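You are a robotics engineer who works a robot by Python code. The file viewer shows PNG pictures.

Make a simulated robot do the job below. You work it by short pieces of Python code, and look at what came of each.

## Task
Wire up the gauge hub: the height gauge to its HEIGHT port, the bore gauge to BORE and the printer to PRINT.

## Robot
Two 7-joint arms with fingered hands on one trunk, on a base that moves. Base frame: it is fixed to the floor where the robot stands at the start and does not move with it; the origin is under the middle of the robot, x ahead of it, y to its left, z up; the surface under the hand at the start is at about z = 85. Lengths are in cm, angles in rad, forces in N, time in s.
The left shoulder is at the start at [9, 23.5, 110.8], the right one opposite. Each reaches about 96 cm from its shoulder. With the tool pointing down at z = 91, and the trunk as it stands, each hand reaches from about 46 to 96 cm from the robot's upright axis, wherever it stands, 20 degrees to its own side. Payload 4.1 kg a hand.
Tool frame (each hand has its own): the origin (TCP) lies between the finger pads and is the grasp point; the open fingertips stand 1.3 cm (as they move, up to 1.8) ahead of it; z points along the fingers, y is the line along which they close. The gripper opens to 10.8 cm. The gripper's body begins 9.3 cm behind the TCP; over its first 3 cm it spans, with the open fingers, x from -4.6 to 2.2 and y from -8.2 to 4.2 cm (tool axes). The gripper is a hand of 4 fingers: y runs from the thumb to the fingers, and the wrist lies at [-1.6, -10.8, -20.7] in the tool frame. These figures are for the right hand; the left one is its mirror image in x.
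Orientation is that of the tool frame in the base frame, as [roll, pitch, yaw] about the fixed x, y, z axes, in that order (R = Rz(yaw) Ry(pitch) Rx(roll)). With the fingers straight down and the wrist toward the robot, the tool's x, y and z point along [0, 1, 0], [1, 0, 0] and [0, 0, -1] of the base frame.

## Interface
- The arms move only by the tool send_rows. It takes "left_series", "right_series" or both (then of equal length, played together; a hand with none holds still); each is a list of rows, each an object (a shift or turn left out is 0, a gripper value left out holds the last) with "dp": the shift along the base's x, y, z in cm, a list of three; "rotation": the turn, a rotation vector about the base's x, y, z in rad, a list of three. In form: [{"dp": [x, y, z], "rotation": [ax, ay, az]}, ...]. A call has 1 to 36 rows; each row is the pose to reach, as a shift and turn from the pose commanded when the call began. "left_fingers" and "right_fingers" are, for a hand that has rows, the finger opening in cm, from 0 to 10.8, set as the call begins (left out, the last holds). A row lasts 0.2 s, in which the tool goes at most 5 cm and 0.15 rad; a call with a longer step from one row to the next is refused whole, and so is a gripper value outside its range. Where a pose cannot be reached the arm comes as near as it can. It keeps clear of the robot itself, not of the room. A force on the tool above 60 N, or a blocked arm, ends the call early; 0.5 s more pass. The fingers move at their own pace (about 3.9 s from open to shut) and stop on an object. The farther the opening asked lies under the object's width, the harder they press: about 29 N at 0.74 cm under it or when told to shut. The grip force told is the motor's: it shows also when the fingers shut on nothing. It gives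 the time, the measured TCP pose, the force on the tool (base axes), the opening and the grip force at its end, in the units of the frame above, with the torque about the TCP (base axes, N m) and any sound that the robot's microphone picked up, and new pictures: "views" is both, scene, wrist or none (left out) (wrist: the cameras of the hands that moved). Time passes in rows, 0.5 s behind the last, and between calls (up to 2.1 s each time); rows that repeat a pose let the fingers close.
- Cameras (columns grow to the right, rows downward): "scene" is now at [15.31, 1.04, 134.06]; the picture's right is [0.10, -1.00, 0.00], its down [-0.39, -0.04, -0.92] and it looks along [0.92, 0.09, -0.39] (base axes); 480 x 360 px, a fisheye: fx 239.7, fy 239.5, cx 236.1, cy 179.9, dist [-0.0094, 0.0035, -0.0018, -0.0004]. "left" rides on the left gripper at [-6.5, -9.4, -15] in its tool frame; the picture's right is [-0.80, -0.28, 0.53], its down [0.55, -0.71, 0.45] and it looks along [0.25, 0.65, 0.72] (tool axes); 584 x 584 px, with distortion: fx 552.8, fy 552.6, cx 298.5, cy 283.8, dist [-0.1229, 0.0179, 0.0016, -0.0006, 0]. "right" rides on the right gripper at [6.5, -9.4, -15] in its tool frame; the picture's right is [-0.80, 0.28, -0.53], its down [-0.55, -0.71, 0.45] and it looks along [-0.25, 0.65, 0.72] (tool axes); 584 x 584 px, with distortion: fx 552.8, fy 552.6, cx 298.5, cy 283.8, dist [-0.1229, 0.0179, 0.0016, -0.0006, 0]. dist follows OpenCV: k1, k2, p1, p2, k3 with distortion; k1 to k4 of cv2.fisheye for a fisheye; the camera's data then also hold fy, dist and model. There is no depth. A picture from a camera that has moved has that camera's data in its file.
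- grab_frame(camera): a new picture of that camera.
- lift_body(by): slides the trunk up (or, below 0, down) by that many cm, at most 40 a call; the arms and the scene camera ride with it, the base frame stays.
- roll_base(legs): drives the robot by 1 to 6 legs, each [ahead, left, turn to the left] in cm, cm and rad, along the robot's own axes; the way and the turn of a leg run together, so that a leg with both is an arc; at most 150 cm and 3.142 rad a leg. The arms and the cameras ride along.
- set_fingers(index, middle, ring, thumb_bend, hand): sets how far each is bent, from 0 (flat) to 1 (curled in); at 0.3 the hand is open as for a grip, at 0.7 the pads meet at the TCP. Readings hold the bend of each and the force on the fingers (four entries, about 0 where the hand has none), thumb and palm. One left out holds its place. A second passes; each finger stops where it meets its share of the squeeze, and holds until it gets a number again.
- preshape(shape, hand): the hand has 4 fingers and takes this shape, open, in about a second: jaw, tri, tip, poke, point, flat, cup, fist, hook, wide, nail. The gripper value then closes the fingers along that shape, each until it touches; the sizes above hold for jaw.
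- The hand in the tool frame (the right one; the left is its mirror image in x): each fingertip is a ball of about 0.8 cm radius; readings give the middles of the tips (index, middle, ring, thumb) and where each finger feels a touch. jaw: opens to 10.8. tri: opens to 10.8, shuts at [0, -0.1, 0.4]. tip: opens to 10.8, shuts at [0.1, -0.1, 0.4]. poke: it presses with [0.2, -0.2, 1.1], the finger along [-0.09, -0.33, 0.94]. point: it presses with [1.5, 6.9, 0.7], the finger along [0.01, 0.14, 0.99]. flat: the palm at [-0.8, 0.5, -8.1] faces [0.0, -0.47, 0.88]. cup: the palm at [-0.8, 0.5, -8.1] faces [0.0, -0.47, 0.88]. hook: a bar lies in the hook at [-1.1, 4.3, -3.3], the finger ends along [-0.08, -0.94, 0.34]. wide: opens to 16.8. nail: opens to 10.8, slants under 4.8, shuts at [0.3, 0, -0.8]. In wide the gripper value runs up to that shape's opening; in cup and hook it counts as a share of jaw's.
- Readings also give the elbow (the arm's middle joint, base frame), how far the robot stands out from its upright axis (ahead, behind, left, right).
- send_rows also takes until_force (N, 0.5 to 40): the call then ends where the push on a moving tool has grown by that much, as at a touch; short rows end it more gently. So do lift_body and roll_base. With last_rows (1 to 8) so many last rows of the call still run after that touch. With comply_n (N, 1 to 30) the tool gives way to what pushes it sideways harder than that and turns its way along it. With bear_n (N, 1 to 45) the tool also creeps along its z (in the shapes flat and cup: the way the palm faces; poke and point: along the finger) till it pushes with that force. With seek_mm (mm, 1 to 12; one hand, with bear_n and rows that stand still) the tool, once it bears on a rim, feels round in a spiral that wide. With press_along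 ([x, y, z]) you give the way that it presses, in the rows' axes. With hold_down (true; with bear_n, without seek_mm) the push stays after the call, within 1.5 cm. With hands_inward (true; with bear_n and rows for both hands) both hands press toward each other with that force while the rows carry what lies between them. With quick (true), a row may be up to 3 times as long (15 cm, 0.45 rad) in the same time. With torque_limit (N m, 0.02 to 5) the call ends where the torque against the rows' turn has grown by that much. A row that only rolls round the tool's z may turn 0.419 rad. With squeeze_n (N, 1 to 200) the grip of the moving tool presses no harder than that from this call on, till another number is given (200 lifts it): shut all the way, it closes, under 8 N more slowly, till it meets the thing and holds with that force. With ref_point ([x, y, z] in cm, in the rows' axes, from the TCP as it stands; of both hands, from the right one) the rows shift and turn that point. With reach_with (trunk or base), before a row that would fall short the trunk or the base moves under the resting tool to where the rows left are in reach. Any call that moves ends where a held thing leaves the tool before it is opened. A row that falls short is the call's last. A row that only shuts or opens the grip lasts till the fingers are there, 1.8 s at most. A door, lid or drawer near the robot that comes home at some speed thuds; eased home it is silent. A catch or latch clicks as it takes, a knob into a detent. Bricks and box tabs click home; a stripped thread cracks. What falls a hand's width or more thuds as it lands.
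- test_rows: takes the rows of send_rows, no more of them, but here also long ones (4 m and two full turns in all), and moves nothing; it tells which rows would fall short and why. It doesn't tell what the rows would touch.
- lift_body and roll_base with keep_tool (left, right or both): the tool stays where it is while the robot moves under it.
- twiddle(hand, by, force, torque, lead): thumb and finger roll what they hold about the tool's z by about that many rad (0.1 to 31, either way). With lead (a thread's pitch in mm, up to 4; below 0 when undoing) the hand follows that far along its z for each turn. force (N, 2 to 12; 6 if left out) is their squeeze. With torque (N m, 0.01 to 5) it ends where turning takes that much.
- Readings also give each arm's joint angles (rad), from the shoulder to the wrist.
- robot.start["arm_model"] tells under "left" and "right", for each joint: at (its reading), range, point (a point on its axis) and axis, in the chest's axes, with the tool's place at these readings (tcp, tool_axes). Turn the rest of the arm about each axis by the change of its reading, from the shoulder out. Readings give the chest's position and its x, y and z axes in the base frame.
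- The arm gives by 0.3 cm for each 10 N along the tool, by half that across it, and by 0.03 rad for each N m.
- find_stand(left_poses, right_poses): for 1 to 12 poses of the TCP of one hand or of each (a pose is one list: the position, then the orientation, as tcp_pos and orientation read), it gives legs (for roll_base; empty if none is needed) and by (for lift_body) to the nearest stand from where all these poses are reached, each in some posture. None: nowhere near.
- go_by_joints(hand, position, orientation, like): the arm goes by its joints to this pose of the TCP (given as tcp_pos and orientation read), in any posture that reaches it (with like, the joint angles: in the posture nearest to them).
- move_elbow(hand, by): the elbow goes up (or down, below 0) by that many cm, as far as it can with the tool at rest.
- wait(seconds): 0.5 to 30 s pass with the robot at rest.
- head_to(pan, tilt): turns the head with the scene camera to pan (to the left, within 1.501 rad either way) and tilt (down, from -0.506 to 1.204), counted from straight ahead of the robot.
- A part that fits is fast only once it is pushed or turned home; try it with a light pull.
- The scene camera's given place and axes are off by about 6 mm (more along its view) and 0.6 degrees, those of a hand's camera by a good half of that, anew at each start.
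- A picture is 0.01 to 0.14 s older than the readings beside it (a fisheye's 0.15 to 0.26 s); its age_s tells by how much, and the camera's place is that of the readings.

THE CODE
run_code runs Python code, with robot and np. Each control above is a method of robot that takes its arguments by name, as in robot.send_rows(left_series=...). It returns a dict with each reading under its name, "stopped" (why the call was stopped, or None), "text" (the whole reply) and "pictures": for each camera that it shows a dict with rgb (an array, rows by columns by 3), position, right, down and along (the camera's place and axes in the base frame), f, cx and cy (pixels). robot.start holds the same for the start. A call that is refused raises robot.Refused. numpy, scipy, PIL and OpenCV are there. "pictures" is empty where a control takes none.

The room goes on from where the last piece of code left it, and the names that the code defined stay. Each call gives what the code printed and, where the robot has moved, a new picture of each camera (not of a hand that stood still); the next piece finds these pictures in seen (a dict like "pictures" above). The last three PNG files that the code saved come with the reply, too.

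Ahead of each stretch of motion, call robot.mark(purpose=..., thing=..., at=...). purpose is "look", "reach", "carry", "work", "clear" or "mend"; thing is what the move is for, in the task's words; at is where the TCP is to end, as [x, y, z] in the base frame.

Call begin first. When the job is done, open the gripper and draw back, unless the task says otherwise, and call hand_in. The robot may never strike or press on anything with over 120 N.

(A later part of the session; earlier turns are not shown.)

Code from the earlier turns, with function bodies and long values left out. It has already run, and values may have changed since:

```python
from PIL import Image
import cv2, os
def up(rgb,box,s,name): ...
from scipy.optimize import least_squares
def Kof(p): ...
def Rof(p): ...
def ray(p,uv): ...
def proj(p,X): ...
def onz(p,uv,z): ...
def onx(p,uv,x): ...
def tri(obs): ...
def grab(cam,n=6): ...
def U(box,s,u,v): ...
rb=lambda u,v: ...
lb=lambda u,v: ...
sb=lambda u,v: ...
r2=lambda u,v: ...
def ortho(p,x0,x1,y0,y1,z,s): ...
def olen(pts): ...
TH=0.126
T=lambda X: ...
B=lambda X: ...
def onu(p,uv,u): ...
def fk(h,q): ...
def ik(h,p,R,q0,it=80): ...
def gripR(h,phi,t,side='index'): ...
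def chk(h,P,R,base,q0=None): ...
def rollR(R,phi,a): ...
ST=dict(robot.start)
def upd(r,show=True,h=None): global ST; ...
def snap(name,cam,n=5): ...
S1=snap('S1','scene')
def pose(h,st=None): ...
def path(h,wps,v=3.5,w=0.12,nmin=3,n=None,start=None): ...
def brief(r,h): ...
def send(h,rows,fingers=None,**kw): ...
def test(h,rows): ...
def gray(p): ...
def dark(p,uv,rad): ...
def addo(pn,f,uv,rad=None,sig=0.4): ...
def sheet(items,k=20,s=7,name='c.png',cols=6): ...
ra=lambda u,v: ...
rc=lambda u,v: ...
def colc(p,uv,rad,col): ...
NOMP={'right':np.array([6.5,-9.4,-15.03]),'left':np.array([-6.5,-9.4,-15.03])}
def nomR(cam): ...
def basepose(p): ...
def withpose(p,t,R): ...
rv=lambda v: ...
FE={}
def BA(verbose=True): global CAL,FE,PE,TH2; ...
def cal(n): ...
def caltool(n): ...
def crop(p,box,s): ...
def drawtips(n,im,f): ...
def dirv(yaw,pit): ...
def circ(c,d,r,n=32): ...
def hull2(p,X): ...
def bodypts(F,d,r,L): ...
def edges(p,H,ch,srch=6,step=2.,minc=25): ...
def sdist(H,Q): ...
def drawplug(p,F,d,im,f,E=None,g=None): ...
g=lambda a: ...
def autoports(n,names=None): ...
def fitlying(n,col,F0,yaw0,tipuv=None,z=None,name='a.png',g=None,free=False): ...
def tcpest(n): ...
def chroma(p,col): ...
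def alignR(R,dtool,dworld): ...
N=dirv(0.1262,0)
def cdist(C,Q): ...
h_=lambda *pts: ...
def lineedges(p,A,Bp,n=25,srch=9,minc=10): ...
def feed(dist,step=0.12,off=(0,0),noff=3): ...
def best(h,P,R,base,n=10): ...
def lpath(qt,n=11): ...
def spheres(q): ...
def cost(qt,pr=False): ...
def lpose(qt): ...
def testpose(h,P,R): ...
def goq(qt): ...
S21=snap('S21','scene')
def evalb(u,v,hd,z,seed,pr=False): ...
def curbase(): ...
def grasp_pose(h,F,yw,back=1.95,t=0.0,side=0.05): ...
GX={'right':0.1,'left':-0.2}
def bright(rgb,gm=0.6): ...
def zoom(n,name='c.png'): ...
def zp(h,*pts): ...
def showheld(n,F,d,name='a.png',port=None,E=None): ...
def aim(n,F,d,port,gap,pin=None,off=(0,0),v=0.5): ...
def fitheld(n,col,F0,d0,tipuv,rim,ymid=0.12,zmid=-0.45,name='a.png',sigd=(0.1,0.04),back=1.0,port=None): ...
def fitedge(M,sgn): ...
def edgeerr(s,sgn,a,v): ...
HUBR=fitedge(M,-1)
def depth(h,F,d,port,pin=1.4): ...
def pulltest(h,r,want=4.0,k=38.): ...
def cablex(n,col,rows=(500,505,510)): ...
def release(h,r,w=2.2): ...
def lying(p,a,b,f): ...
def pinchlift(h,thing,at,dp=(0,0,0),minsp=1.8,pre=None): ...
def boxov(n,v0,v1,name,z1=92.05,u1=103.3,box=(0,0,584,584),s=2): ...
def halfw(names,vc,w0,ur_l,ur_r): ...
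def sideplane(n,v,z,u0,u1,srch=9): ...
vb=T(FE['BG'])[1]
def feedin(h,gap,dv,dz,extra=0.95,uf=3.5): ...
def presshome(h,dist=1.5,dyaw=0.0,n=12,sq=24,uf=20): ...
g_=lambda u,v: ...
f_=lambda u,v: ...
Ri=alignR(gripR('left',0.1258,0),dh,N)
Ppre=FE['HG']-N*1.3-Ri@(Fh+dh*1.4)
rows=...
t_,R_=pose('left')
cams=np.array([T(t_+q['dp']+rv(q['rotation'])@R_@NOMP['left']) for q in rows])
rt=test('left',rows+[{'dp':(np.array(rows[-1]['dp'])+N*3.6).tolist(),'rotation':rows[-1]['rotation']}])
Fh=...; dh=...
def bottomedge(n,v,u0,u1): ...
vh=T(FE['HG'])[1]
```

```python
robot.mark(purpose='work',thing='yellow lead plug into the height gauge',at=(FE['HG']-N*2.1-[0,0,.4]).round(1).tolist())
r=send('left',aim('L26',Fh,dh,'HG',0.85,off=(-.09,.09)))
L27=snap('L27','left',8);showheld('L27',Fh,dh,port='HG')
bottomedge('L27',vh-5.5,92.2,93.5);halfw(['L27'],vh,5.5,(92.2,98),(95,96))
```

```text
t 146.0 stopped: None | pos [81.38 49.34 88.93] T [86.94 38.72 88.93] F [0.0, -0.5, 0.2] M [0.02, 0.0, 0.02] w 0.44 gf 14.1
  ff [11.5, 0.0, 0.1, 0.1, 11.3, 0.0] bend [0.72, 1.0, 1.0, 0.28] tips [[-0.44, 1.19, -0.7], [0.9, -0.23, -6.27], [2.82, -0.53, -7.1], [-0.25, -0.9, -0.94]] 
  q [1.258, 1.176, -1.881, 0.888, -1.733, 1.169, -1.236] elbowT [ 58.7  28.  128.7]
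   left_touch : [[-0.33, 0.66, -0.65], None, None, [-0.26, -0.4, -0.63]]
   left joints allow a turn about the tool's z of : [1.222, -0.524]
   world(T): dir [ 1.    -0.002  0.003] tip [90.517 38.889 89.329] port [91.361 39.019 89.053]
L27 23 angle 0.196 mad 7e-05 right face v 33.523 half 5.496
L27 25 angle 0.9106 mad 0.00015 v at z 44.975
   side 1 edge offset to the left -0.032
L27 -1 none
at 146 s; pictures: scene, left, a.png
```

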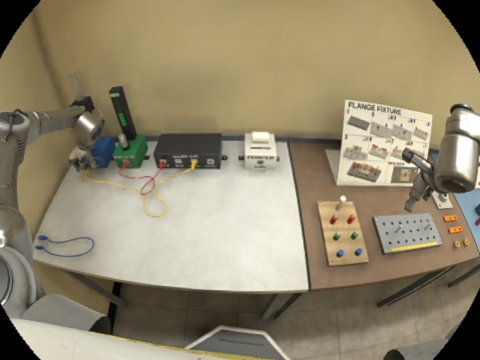

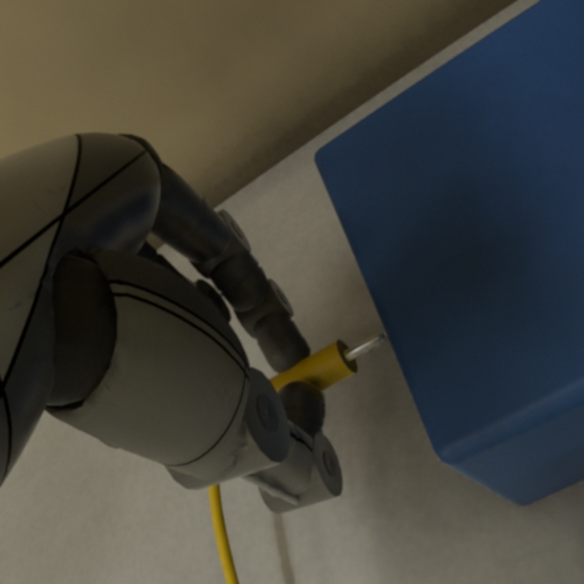

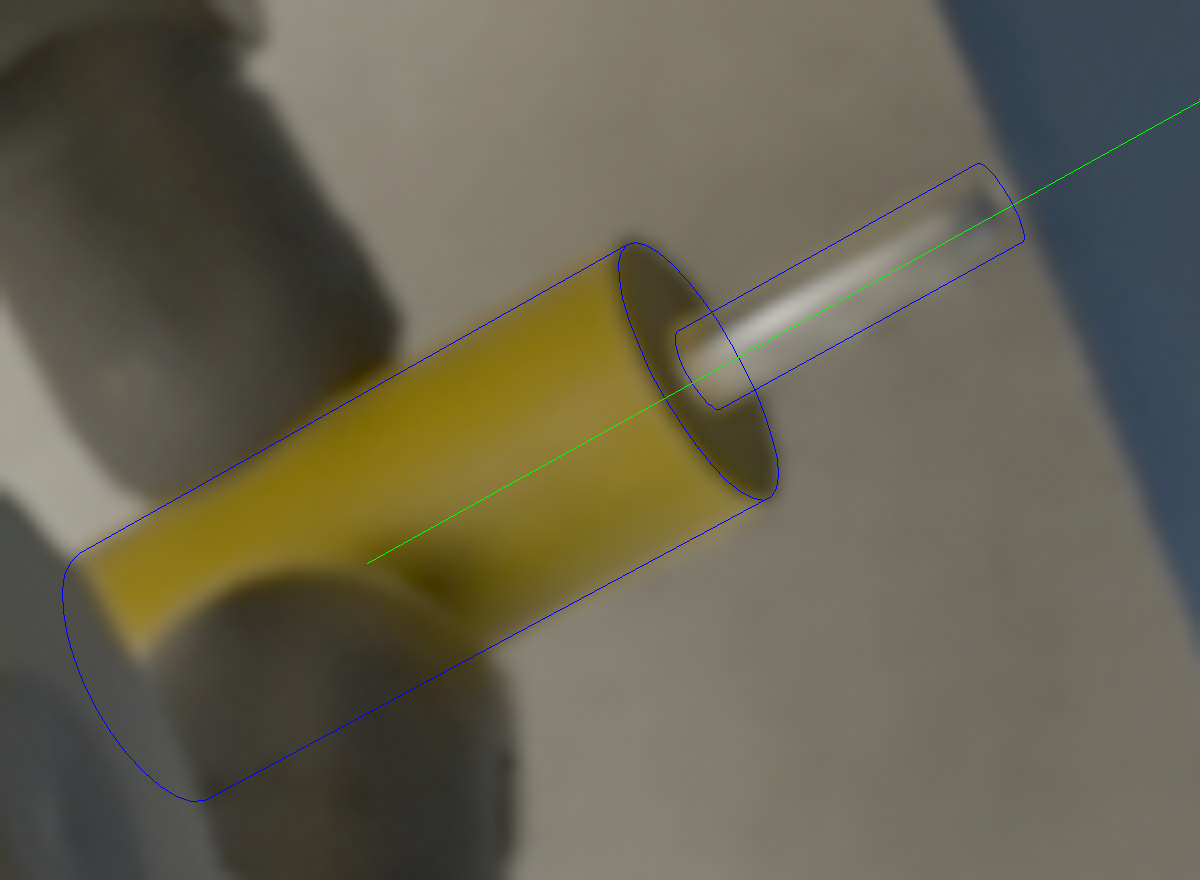

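```python
r=feedin('left',0.85,0.10,-0.2);dep=depth('left',Fh,dh,'HG');print('depth',dep)
L28=snap('L28','left');showheld('L28',Fh,dh,port='HG')
```

```text
t 149.0 stopped: stopped in row 13 (left hand): the force on the tool changed by as much as was asked; the commanded pose now lies on the row's line, as far along as the tool got | pos [82.72 49.63 88.53] T [88.3  38.84 88.53] F [-1.0, -0.7, -0.5] M [0.01, 0.0, -0.03] w 0.44 gf 14.1
  ff [11.5, 0.0, 0.0, 0.1, 12.0, 0.0] bend [0.72, 1.0, 1.0, 0.28] tips [[-0.32, 1.16, -0.64], [0.9, -0.23, -6.27], [2.82, -0.53, -7.1], [-0.19, -1.01, -0.88]] 
  q [1.243, 1.136, -1.868, 0.805, -1.716, 1.166, -1.281] elbowT [ 59.   27.2 127.5]
   left_touch : [[-0.31, 0.75, -0.64], None, None, [-0.24, -0.37, -0.55]]
   left joints allow a turn about the tool's z of : [1.222, -0.524]
   stopped in row 13 (left hand) : the force on the tool changed by as much as was asked; the commanded pose now lies on the row's line, as far along as the tool got
depth 0.46899864616141423
   world(T): dir [ 1.    -0.002  0.003] tip [91.811 39.05  88.995] port [91.361 39.019 89.053]
at 149 s; pictures: scene, left, a.png
```

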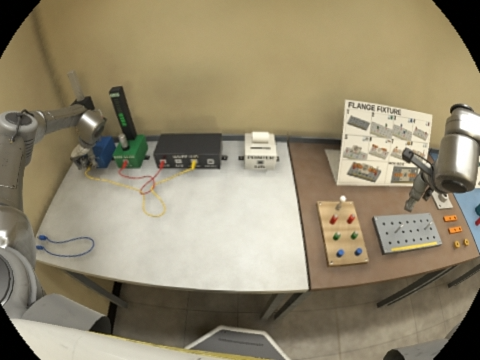

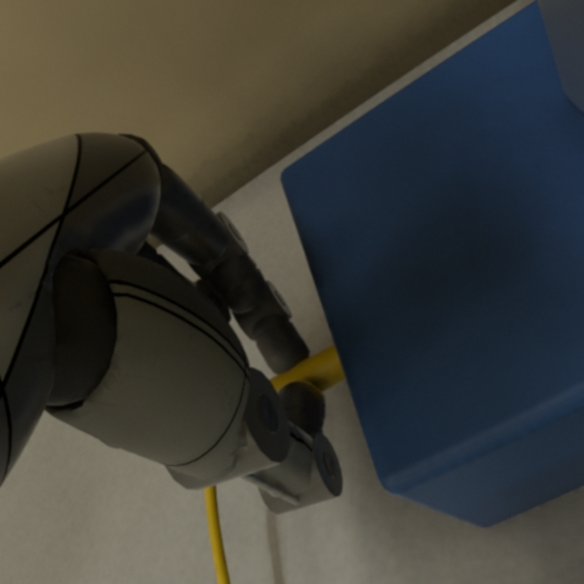

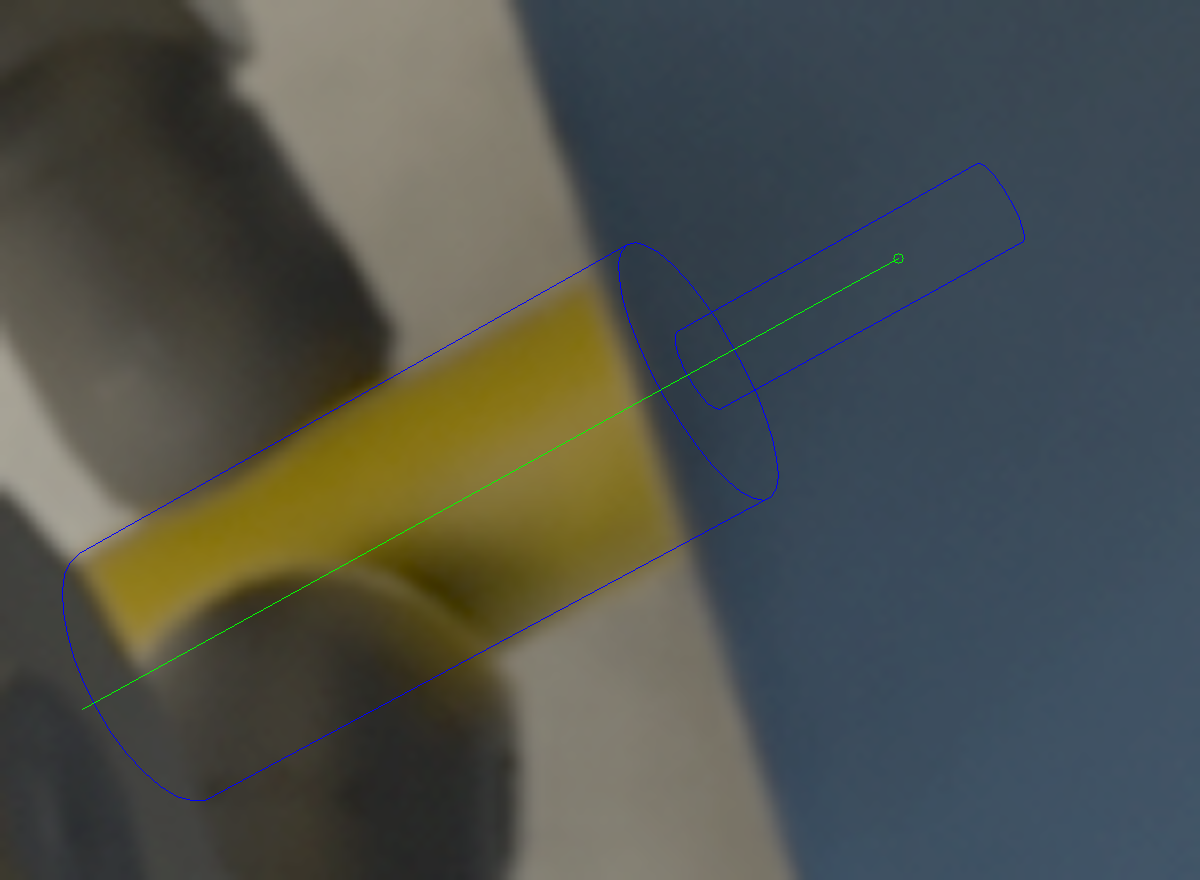

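```python
r=presshome('left',1.6,dyaw=-0.03);print('depth',depth('left',Fh,dh,'HG'))
if 'heard' in r:
    r=pulltest('left',r,want=4.5,k=22.);print('depth',depth('left',Fh,dh,'HG'))
    if np.array(r['left_mean force'])@N>2.5:
        robot.mark(purpose='clear',thing='yellow lead plug in the height gauge',at=(pose('left')[0]+[-1,0,3]).round(1).tolist())
        r=release('left',r)
S31=snap('S31','scene',12);up(bright(S31['rgb'],.8),(25,220,105,265),16,'a.png')
```

```text
t 151.9 stopped: None | pos [83.55 49.86 88.57] T [89.15 38.97 88.57] F [-15.2, -3.9, -0.4] M [-0.01, -0.12, -0.01] w 0.4 gf 23.5
  ff [19.2, 0.0, 0.1, 0.0, 22.7, 0.1] bend [0.73, 1.0, 1.0, 0.24] tips [[-0.38, 1.11, -0.82], [0.9, -0.23, -6.27], [2.82, -0.53, -7.1], [-0.21, -0.8, -0.89]] 
  q [1.232, 1.1, -1.855, 0.73, -1.705, 1.159, -1.347] elbowT [ 59.6  26.2 126.4]
   left_touch : [[-0.2, 0.74, -0.71], None, None, [-0.04, -0.37, -0.52]]
   left joints allow a turn about the tool's z of : [1.047, -0.349]
   heard : snap
depth 1.3254590561718131
t 153.3 stopped: None | pos [83.62 49.8  88.62] T [89.22 38.9  88.62] F [4.6, 1.6, 0.7] M [0.01, 0.01, 0.04] w 0.45 gf 23.9
  ff [22.6, 0.0, 0.0, 0.1, 23.2, 0.0] bend [0.73, 1.0, 1.0, 0.24] tips [[-0.38, 1.11, -0.82], [0.9, -0.23, -6.27], [2.82, -0.53, -7.1], [-0.21, -0.8, -0.89]] 
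  q [1.239, 1.121, -1.859, 0.771, -1.714, 1.154, -1.325] elbowT [ 59.5  26.8 127. ]
   left_mean force : [3.16, 0.42, 0.4]
   left_touch : [[-0.25, 0.7, -0.68], None, None, [-0.09, -0.45, -0.45]]
   right_mean force : [-0.38, -0.2, 0.2]
   left joints allow a turn about the tool's z of : [1.047, -0.524]
depth 1.386048103479796
t 154.9 stopped: None | pos [83.45 49.77 88.62] T [89.04 38.89 88.62] F [-0.9, -0.1, 0.2] M [-0.02, 0.01, 0.02] w 2.3 gf 0.1
  ff [0.0, 0.0, 0.0, 0.0, 0.0, 0.1] bend [0.7, 0.93, 0.95, 0.29] tips [[-0.22, 1.9, -0.84], [0.89, -0.38, -5.09], [2.6, -0.74, -6.01], [-0.01, -1.97, -0.87]] 
  q [1.241, 1.122, -1.861, 0.775, -1.716, 1.155, -1.323] elbowT [ 59.5  27.  127.2]
   left_mean force : [0.55, 0.02, 0.18]
   right_mean force : [-0.09, -0.06, 0.0]
   left joints allow a turn about the tool's z of : [1.047, -0.524]
at 155 s; pictures: scene, left, a.png
```

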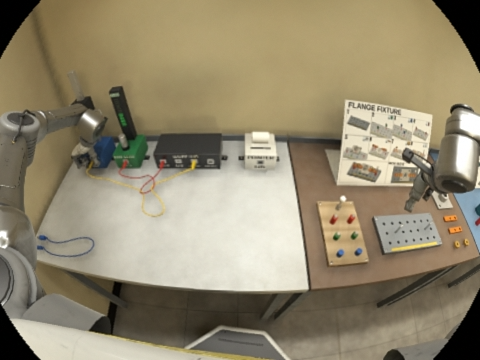

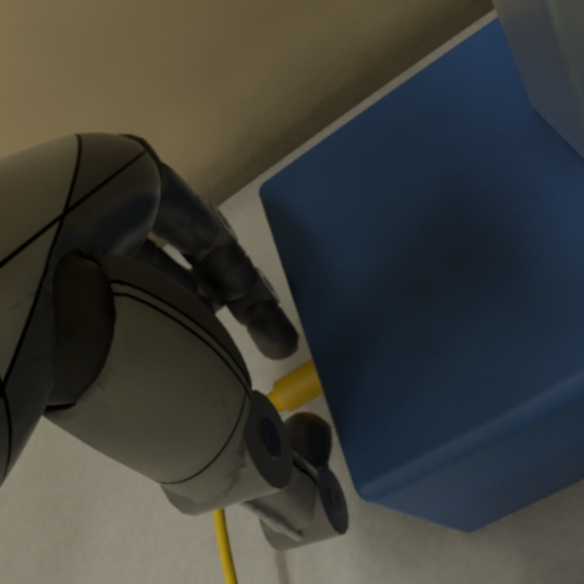

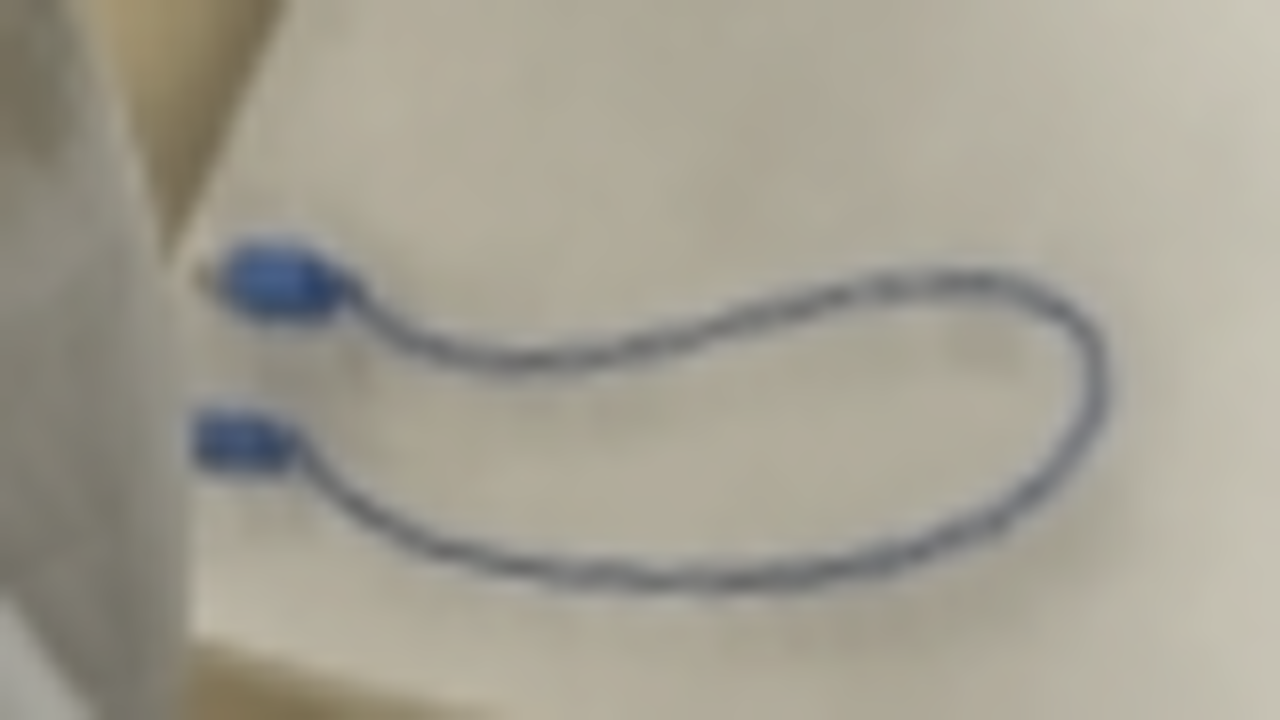

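```python
for n,box,s,pts in (('S31',(25,220),16,[(222,278),(325,287),(192,440),(280,443)]),('S1',(45,210),14,[(222,257),(335,260),(166,415),(290,422)]),('S0',(40,260),12,[(233,182),(330,195),(172,293),(275,303)])):
    print(n,T(onz(cal(n),[U(box,s,*q) for q in pts],85.6)).round(1).tolist())
for uv in [(857,318),(797,538)]: print('skirt foot',T(onz(cal('S0'),U((0,270),6,*uv),0)))
for n,uvs in (('L8',[(2,148),(183,2)]),('L18',[(130,130),(300,2)]),('L26',[(220,203),(490,8)])): print('table edge',T(onz(cal(n),uvs,85.03)).round(2).tolist())
up(bright(S1['rgb'],.6),(80,270,200,360),10,'a.png')
up(bright(S21['rgb'],.9),(60,0,160,180),7,'b.png')
p=cal('S0');im,f=crop(p,(270,115,350,185),12);drawn=cal('R0')
for a in (0,1,2,3): cv2.circle(im,f(proj(p,drawn['position']-drawn['along']*a)),4,(255,0,0),1)
Image.fromarray(im).save('c.png');print('cm per px',np.linalg.norm(drawn['position']-p['position'])/240)
```

```text
S31 [[56.6, 52.3, 85.6], [56.9, 48.6, 85.6], [52.5, 51.1, 85.6], [53.0, 48.1, 85.6]]
S1 [[56.5, 51.9, 85.6], [56.9, 48.5, 85.6], [52.5, 51.7, 85.6], [52.9, 48.0, 85.6]]
S0 [[56.7, 51.9, 85.6], [57.0, 48.6, 85.6], [52.5, 51.4, 85.6], [53.0, 48.1, 85.6]]
skirt foot [98.729 56.841  0.   ]
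skirt foot [70.256 56.774  0.   ]
table edge [[60.73, 55.19, 85.03], [86.11, 54.59, 85.03]]
table edge [[63.52, 54.58, 85.03], [81.68, 55.01, 85.03]]
table edge [[84.12, 54.53, 85.03], [101.93, 54.36, 85.03]]
cm per px 0.11675145760955245
at 155 s; pictures: a.png, b.png, c.png
```

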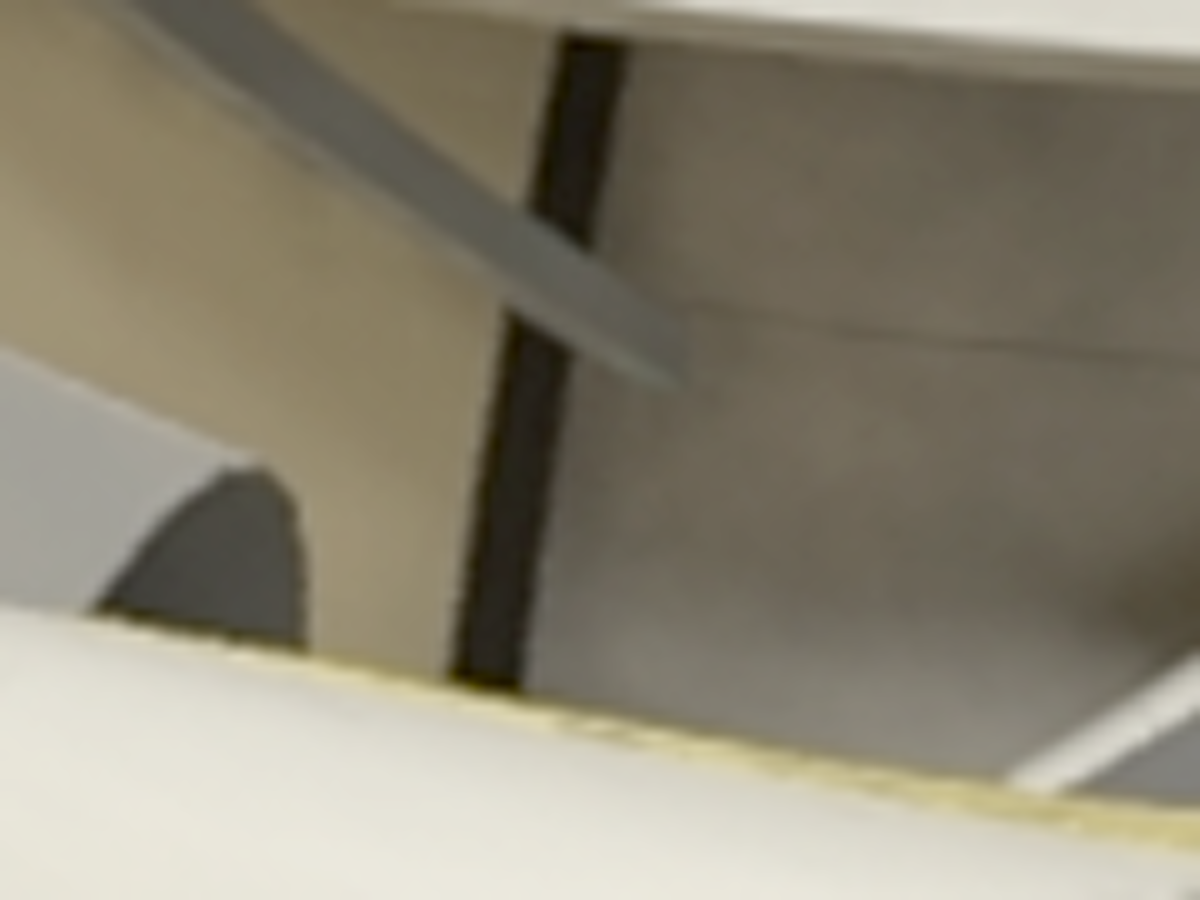

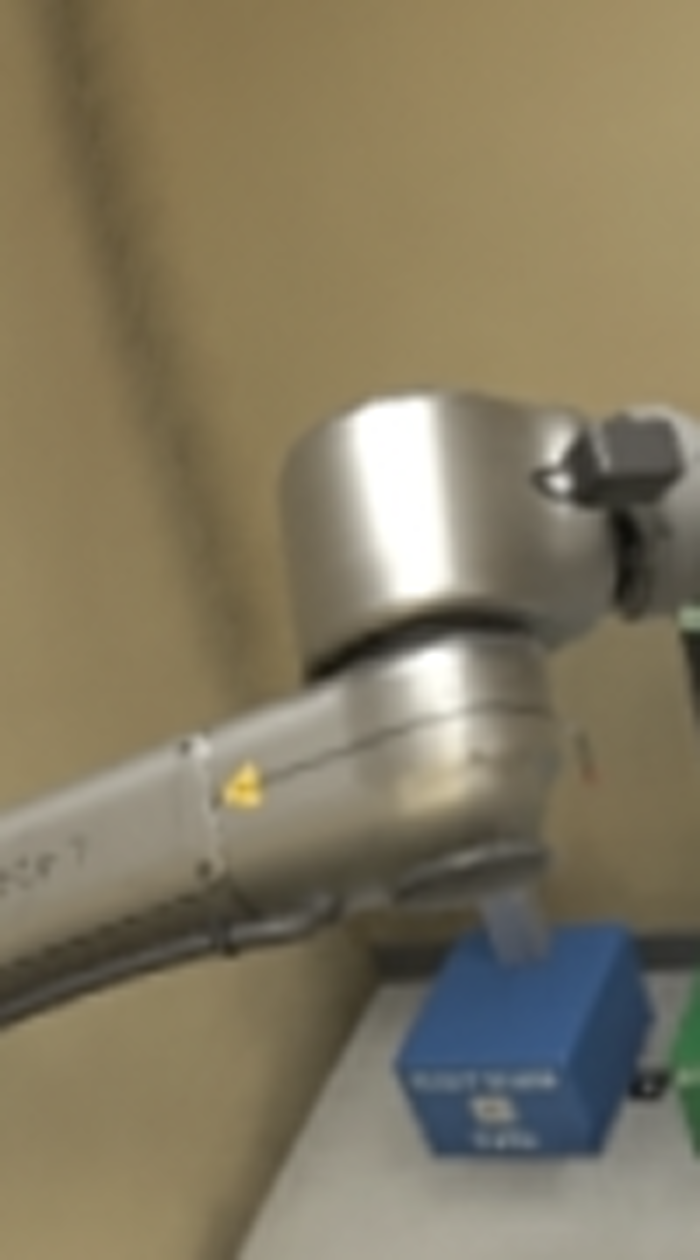

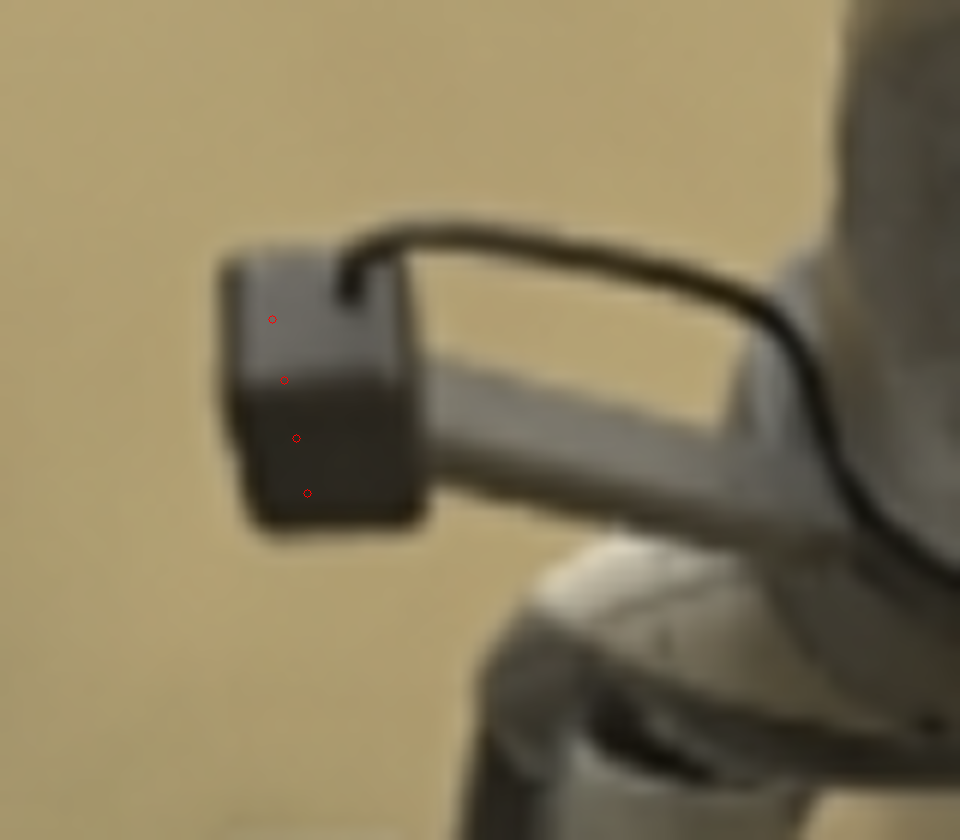

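```python
t_,R_=pose('left')
Rg=gripR('left',TH+1.67,0.24);Ph=B([56.5,49.3,90.0])
rows=path('left',[(t_+[0,0,3.2]-N*1.2,None),(B([79,40,94]),gripR('left',.6,0.08)),(B([64,45.5,93]),gripR('left',1.45,0.22)),(Ph,Rg)],v=3,w=.118)
cams=np.array([T(t_+q['dp']+rv(q['rotation'])@R_@NOMP['left']) for q in rows]);print('camera max',cams.max(0))
print(T(chk('left',Ph,Rg,curbase(),ST['left_joint angles'])[3]).round(0))
rt=test('left',rows+[{'dp':(np.array(rows[-1]['dp'])+B([0,.7,-4.9])).tolist(),'rotation':rows[-1]['rotation']}])
if 'every row is in reach' in rt:
    robot.mark(purpose='reach',thing='blue lead (printer), first plug',at=[Ph[0],Ph[1],85.3])
    r=send('left',rows,fingers=2.7)
    L29=snap('L29','left',8);S32=snap('S32','scene',8);up(S32['rgb'],(20,125,250,275),6,'b.png')
    up(bright(L29['rgb'],.7),(230,240,500,510),4.5,'a.png');print(r['stands out'])
```

```text
camera max [ 95.897  52.959 109.617]
[[ 27.  -4. 128.]
 [ 29.   3. 128.]
 [ 33.  13. 130.]
 [ 42.  39. 130.]
 [ 50.  44. 125.]
 [ 68.  44. 110.]
 [ 65.  45. 105.]]
19 rows: every row is in reach
left fingertips at the last pose, as now bent (base frame): [[47.9, 56.3, 86.0], [50.6, 54.8, 89.9], [51.4, 52.9, 90.3], [51.7, 56.9, 86.0]]
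t 159.0 stopped: None | pos [49.71 55.99 90.13] T [56.35 49.3  90.13] F [0.3, 0.5, 0.8] M [-0.03, 0.0, 0.04] w 2.68 gf 0.0
  ff [0.0, 0.0, 0.1, 0.1, 0.0, 0.0] bend [0.69, 0.93, 0.95, 0.29] tips [[-0.16, 2.09, -0.75], [0.89, -0.38, -5.09], [2.6, -0.74, -6.01], [-0.05, -2.17, -0.88]] 
  q [1.051, 1.628, -1.948, 1.201, -1.272, 1.421, -0.047] elbowT [ 43.9  38.3 133. ]
   left joints allow a turn about the tool's z of : [3.142, -2.443]
[52.8, 28.9, 79.9, 64.8]
at 159 s; pictures: scene, left, b.png, a.png
```

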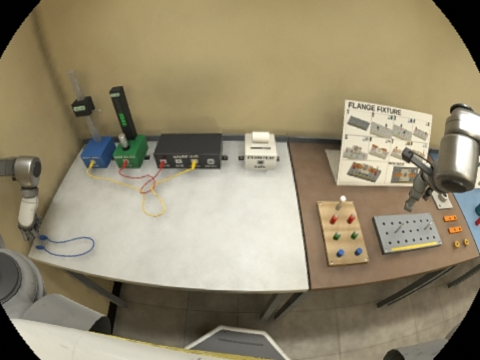

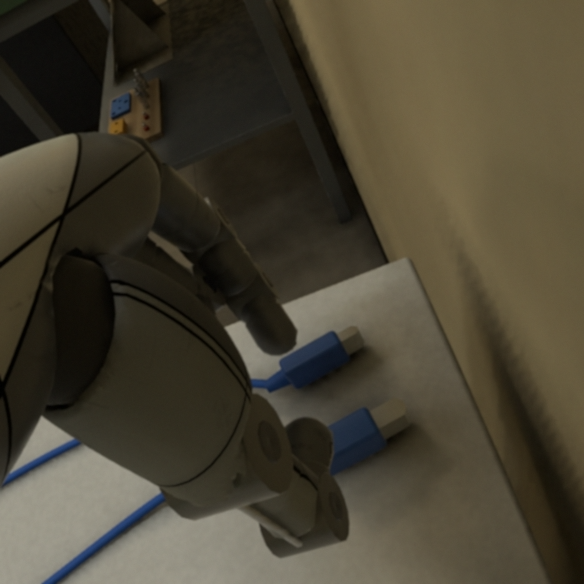

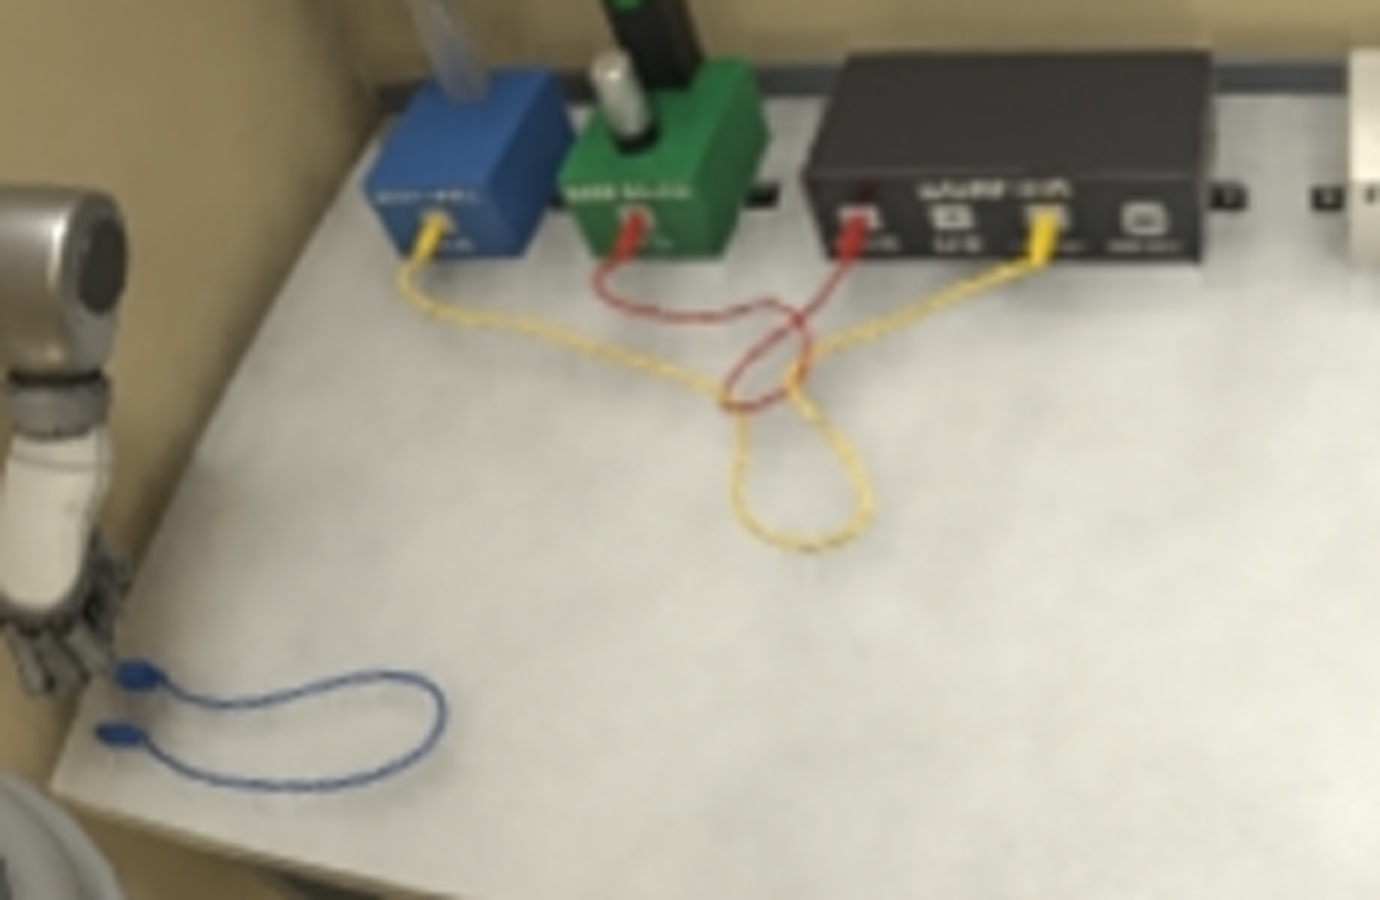

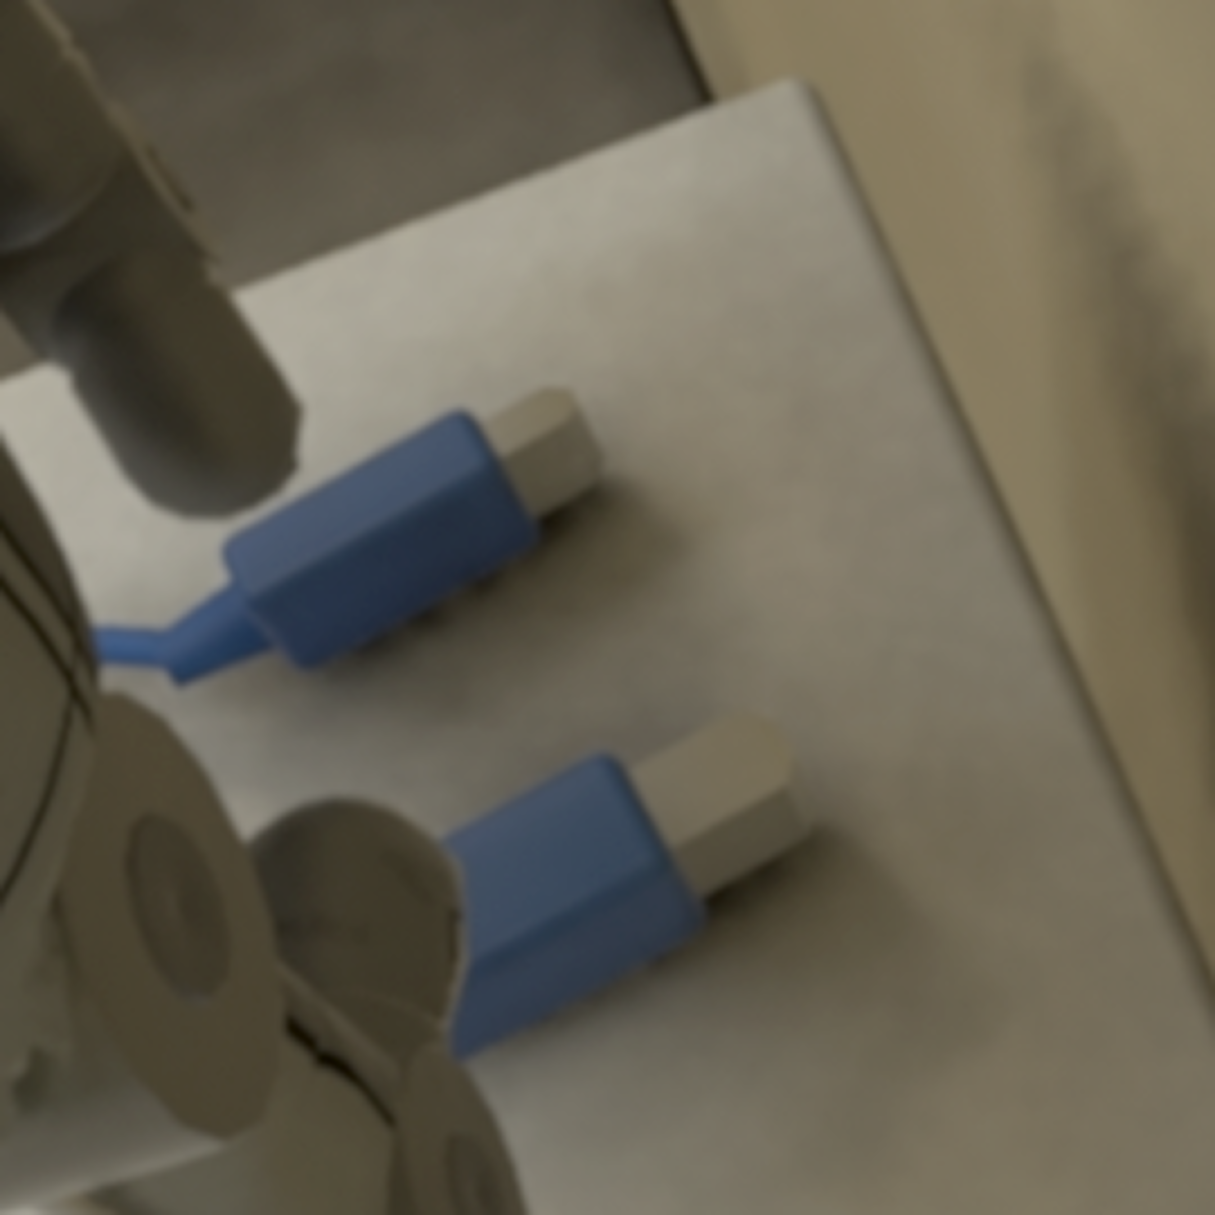

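```python
p=cal('L29');f_=lambda u,v:U((230,240),4.5,u,v)
def ptline(p,A,Bq,uv):
    a,b=proj(p,A),proj(p,Bq);e=(b-a)/np.linalg.norm(b-a);return (uv-a)[0]*e[1]-(uv-a)[1]*e[0]
def fitbox(pts,lines,x0):
    # plug frame: x forward, y to its left, z up ; origin front face centre
    def P(x,k):
        part,s,sy,sz=k;R=rv([0,0,x[2]]);o=np.array([x[0],x[1],85.03+x[4]/2])
        w,h,L=(x[3],x[4],-x[5]) if part=='b' else (x[6],x[7],x[8])
        return o+R@[s*L,sy*w/2,sz*h/2]
    def res(x): return np.r_[np.concatenate([proj(p,P(x,k))-f_(*uv) for k,uv in pts]),[ptline(p,P(x,(k[0],0,*k[1:])),P(x,(k[0],1,*k[1:])),f_(*uv))*2 for k,uv in lines],(x[5]-2.8)/2]
    s=least_squares(res,x0);print(s.x.round(3),'T',T([*s.x[:2],0]),'rms',np.sqrt(np.mean(s.fun**2)));return s.x
b=B([52.5,51.3,0])
XA=fitbox([(('b',0,1,1),(462,405)),(('b',0,-1,1),(492,458)),(('b',0,-1,-1),(542,538)),(('b',1,1,1),(220,545)),(('b',1,-1,1),(250,600)),(('b',1,-1,-1),(302,673)),(('s',1,1,1),(560,378)),(('s',1,-1,1),(583,415)),(('s',1,-1,-1),(610,477))],[(('s',1,1),(482,420)),(('s',-1,1),(505,459)),(('s',-1,-1),(540,518))],[b[0],b[1],1.8,1,1.7,2.8,.5,1.2,1.2])
b=B([56.6,51.8,0])
XB=fitbox([(('b',0,1,1),(607,748)),(('b',0,-1,1),(662,862)),(('b',0,-1,-1),(710,922)),(('s',1,1,1),(755,700)),(('s',1,-1,1),(795,785)),(('s',1,-1,-1),(822,832))],[(('b',1,1),(445,836)),(('b',-1,1),(475,965)),(('b',-1,-1),(460,1058)),(('s',1,1),(632,768)),(('s',-1,1),(672,852)),(('s',-1,-1),(700,900))],[b[0],b[1],1.8,1.6,1.2,2.8,1,.8,1.2])
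def rect(n,k,s=120):
    p=cal(n);c=T(FE[k]);vs=np.arange(1.6,-1.6,-1/s);V,Z=np.meshgrid(vs,vs)
    uv=proj(p,B(np.stack([np.full_like(V,c[0]),V+c[1],Z+c[2]],-1).reshape(-1,3))).reshape(V.shape+(2,)).astype(np.float32)
    im=cv2.remap(bright(p['rgb'],.6),uv[...,0],uv[...,1],cv2.INTER_CUBIC);g=im.mean(2);m=len(vs)//2
    th=(g[m-8:m+8,m-8:m+8].mean()+g[m-8:m+8,m+105:m+120].mean())/2
    print(n,k,'w',(g[m-10:m+10,m-115:m+115].mean(0)<th).sum()/s,'h',(g[m-100:m+100,m-10:m+10].mean(1)<th).sum()/s);return im
Image.fromarray(np.hstack([rect('R4','PRINT'),rect('R10','PRINT'),rect('L13','PRN'),rect('L17','PRN')])).save('a.png')
up(bright(L29['rgb'],.5),(265,310,425,490),7,'b.png')
for uv in [(388,258),(350,180)]: print('skirt',T(onz(p,uv,0)),T(onz(p,uv,8)))
```

```text
[45.672 56.772  1.889  0.689  1.641  2.661  0.516  1.2    0.92 ] T [52.445 50.582  0.   ] rms 0.35102378881950197
[49.649 57.657  1.868  1.162  1.611  2.696  0.857  1.156  1.277] T [56.501 50.961  0.   ] rms 0.48603198999260233
R4 PRINT w 1.3333333333333333 h 0.5833333333333334
R10 PRINT w 1.3333333333333333 h 0.575
L13 PRN w 1.2583333333333333 h 0.8416666666666667
L17 PRN w 1.2583333333333333 h 0.85
skirt [-21.626  57.48   -0.   ] [-15.06   57.145   8.   ]
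skirt [-53.372  56.249  -0.   ] [-44.412  56.007   8.   ]
at 159 s; pictures: a.png, b.png
```

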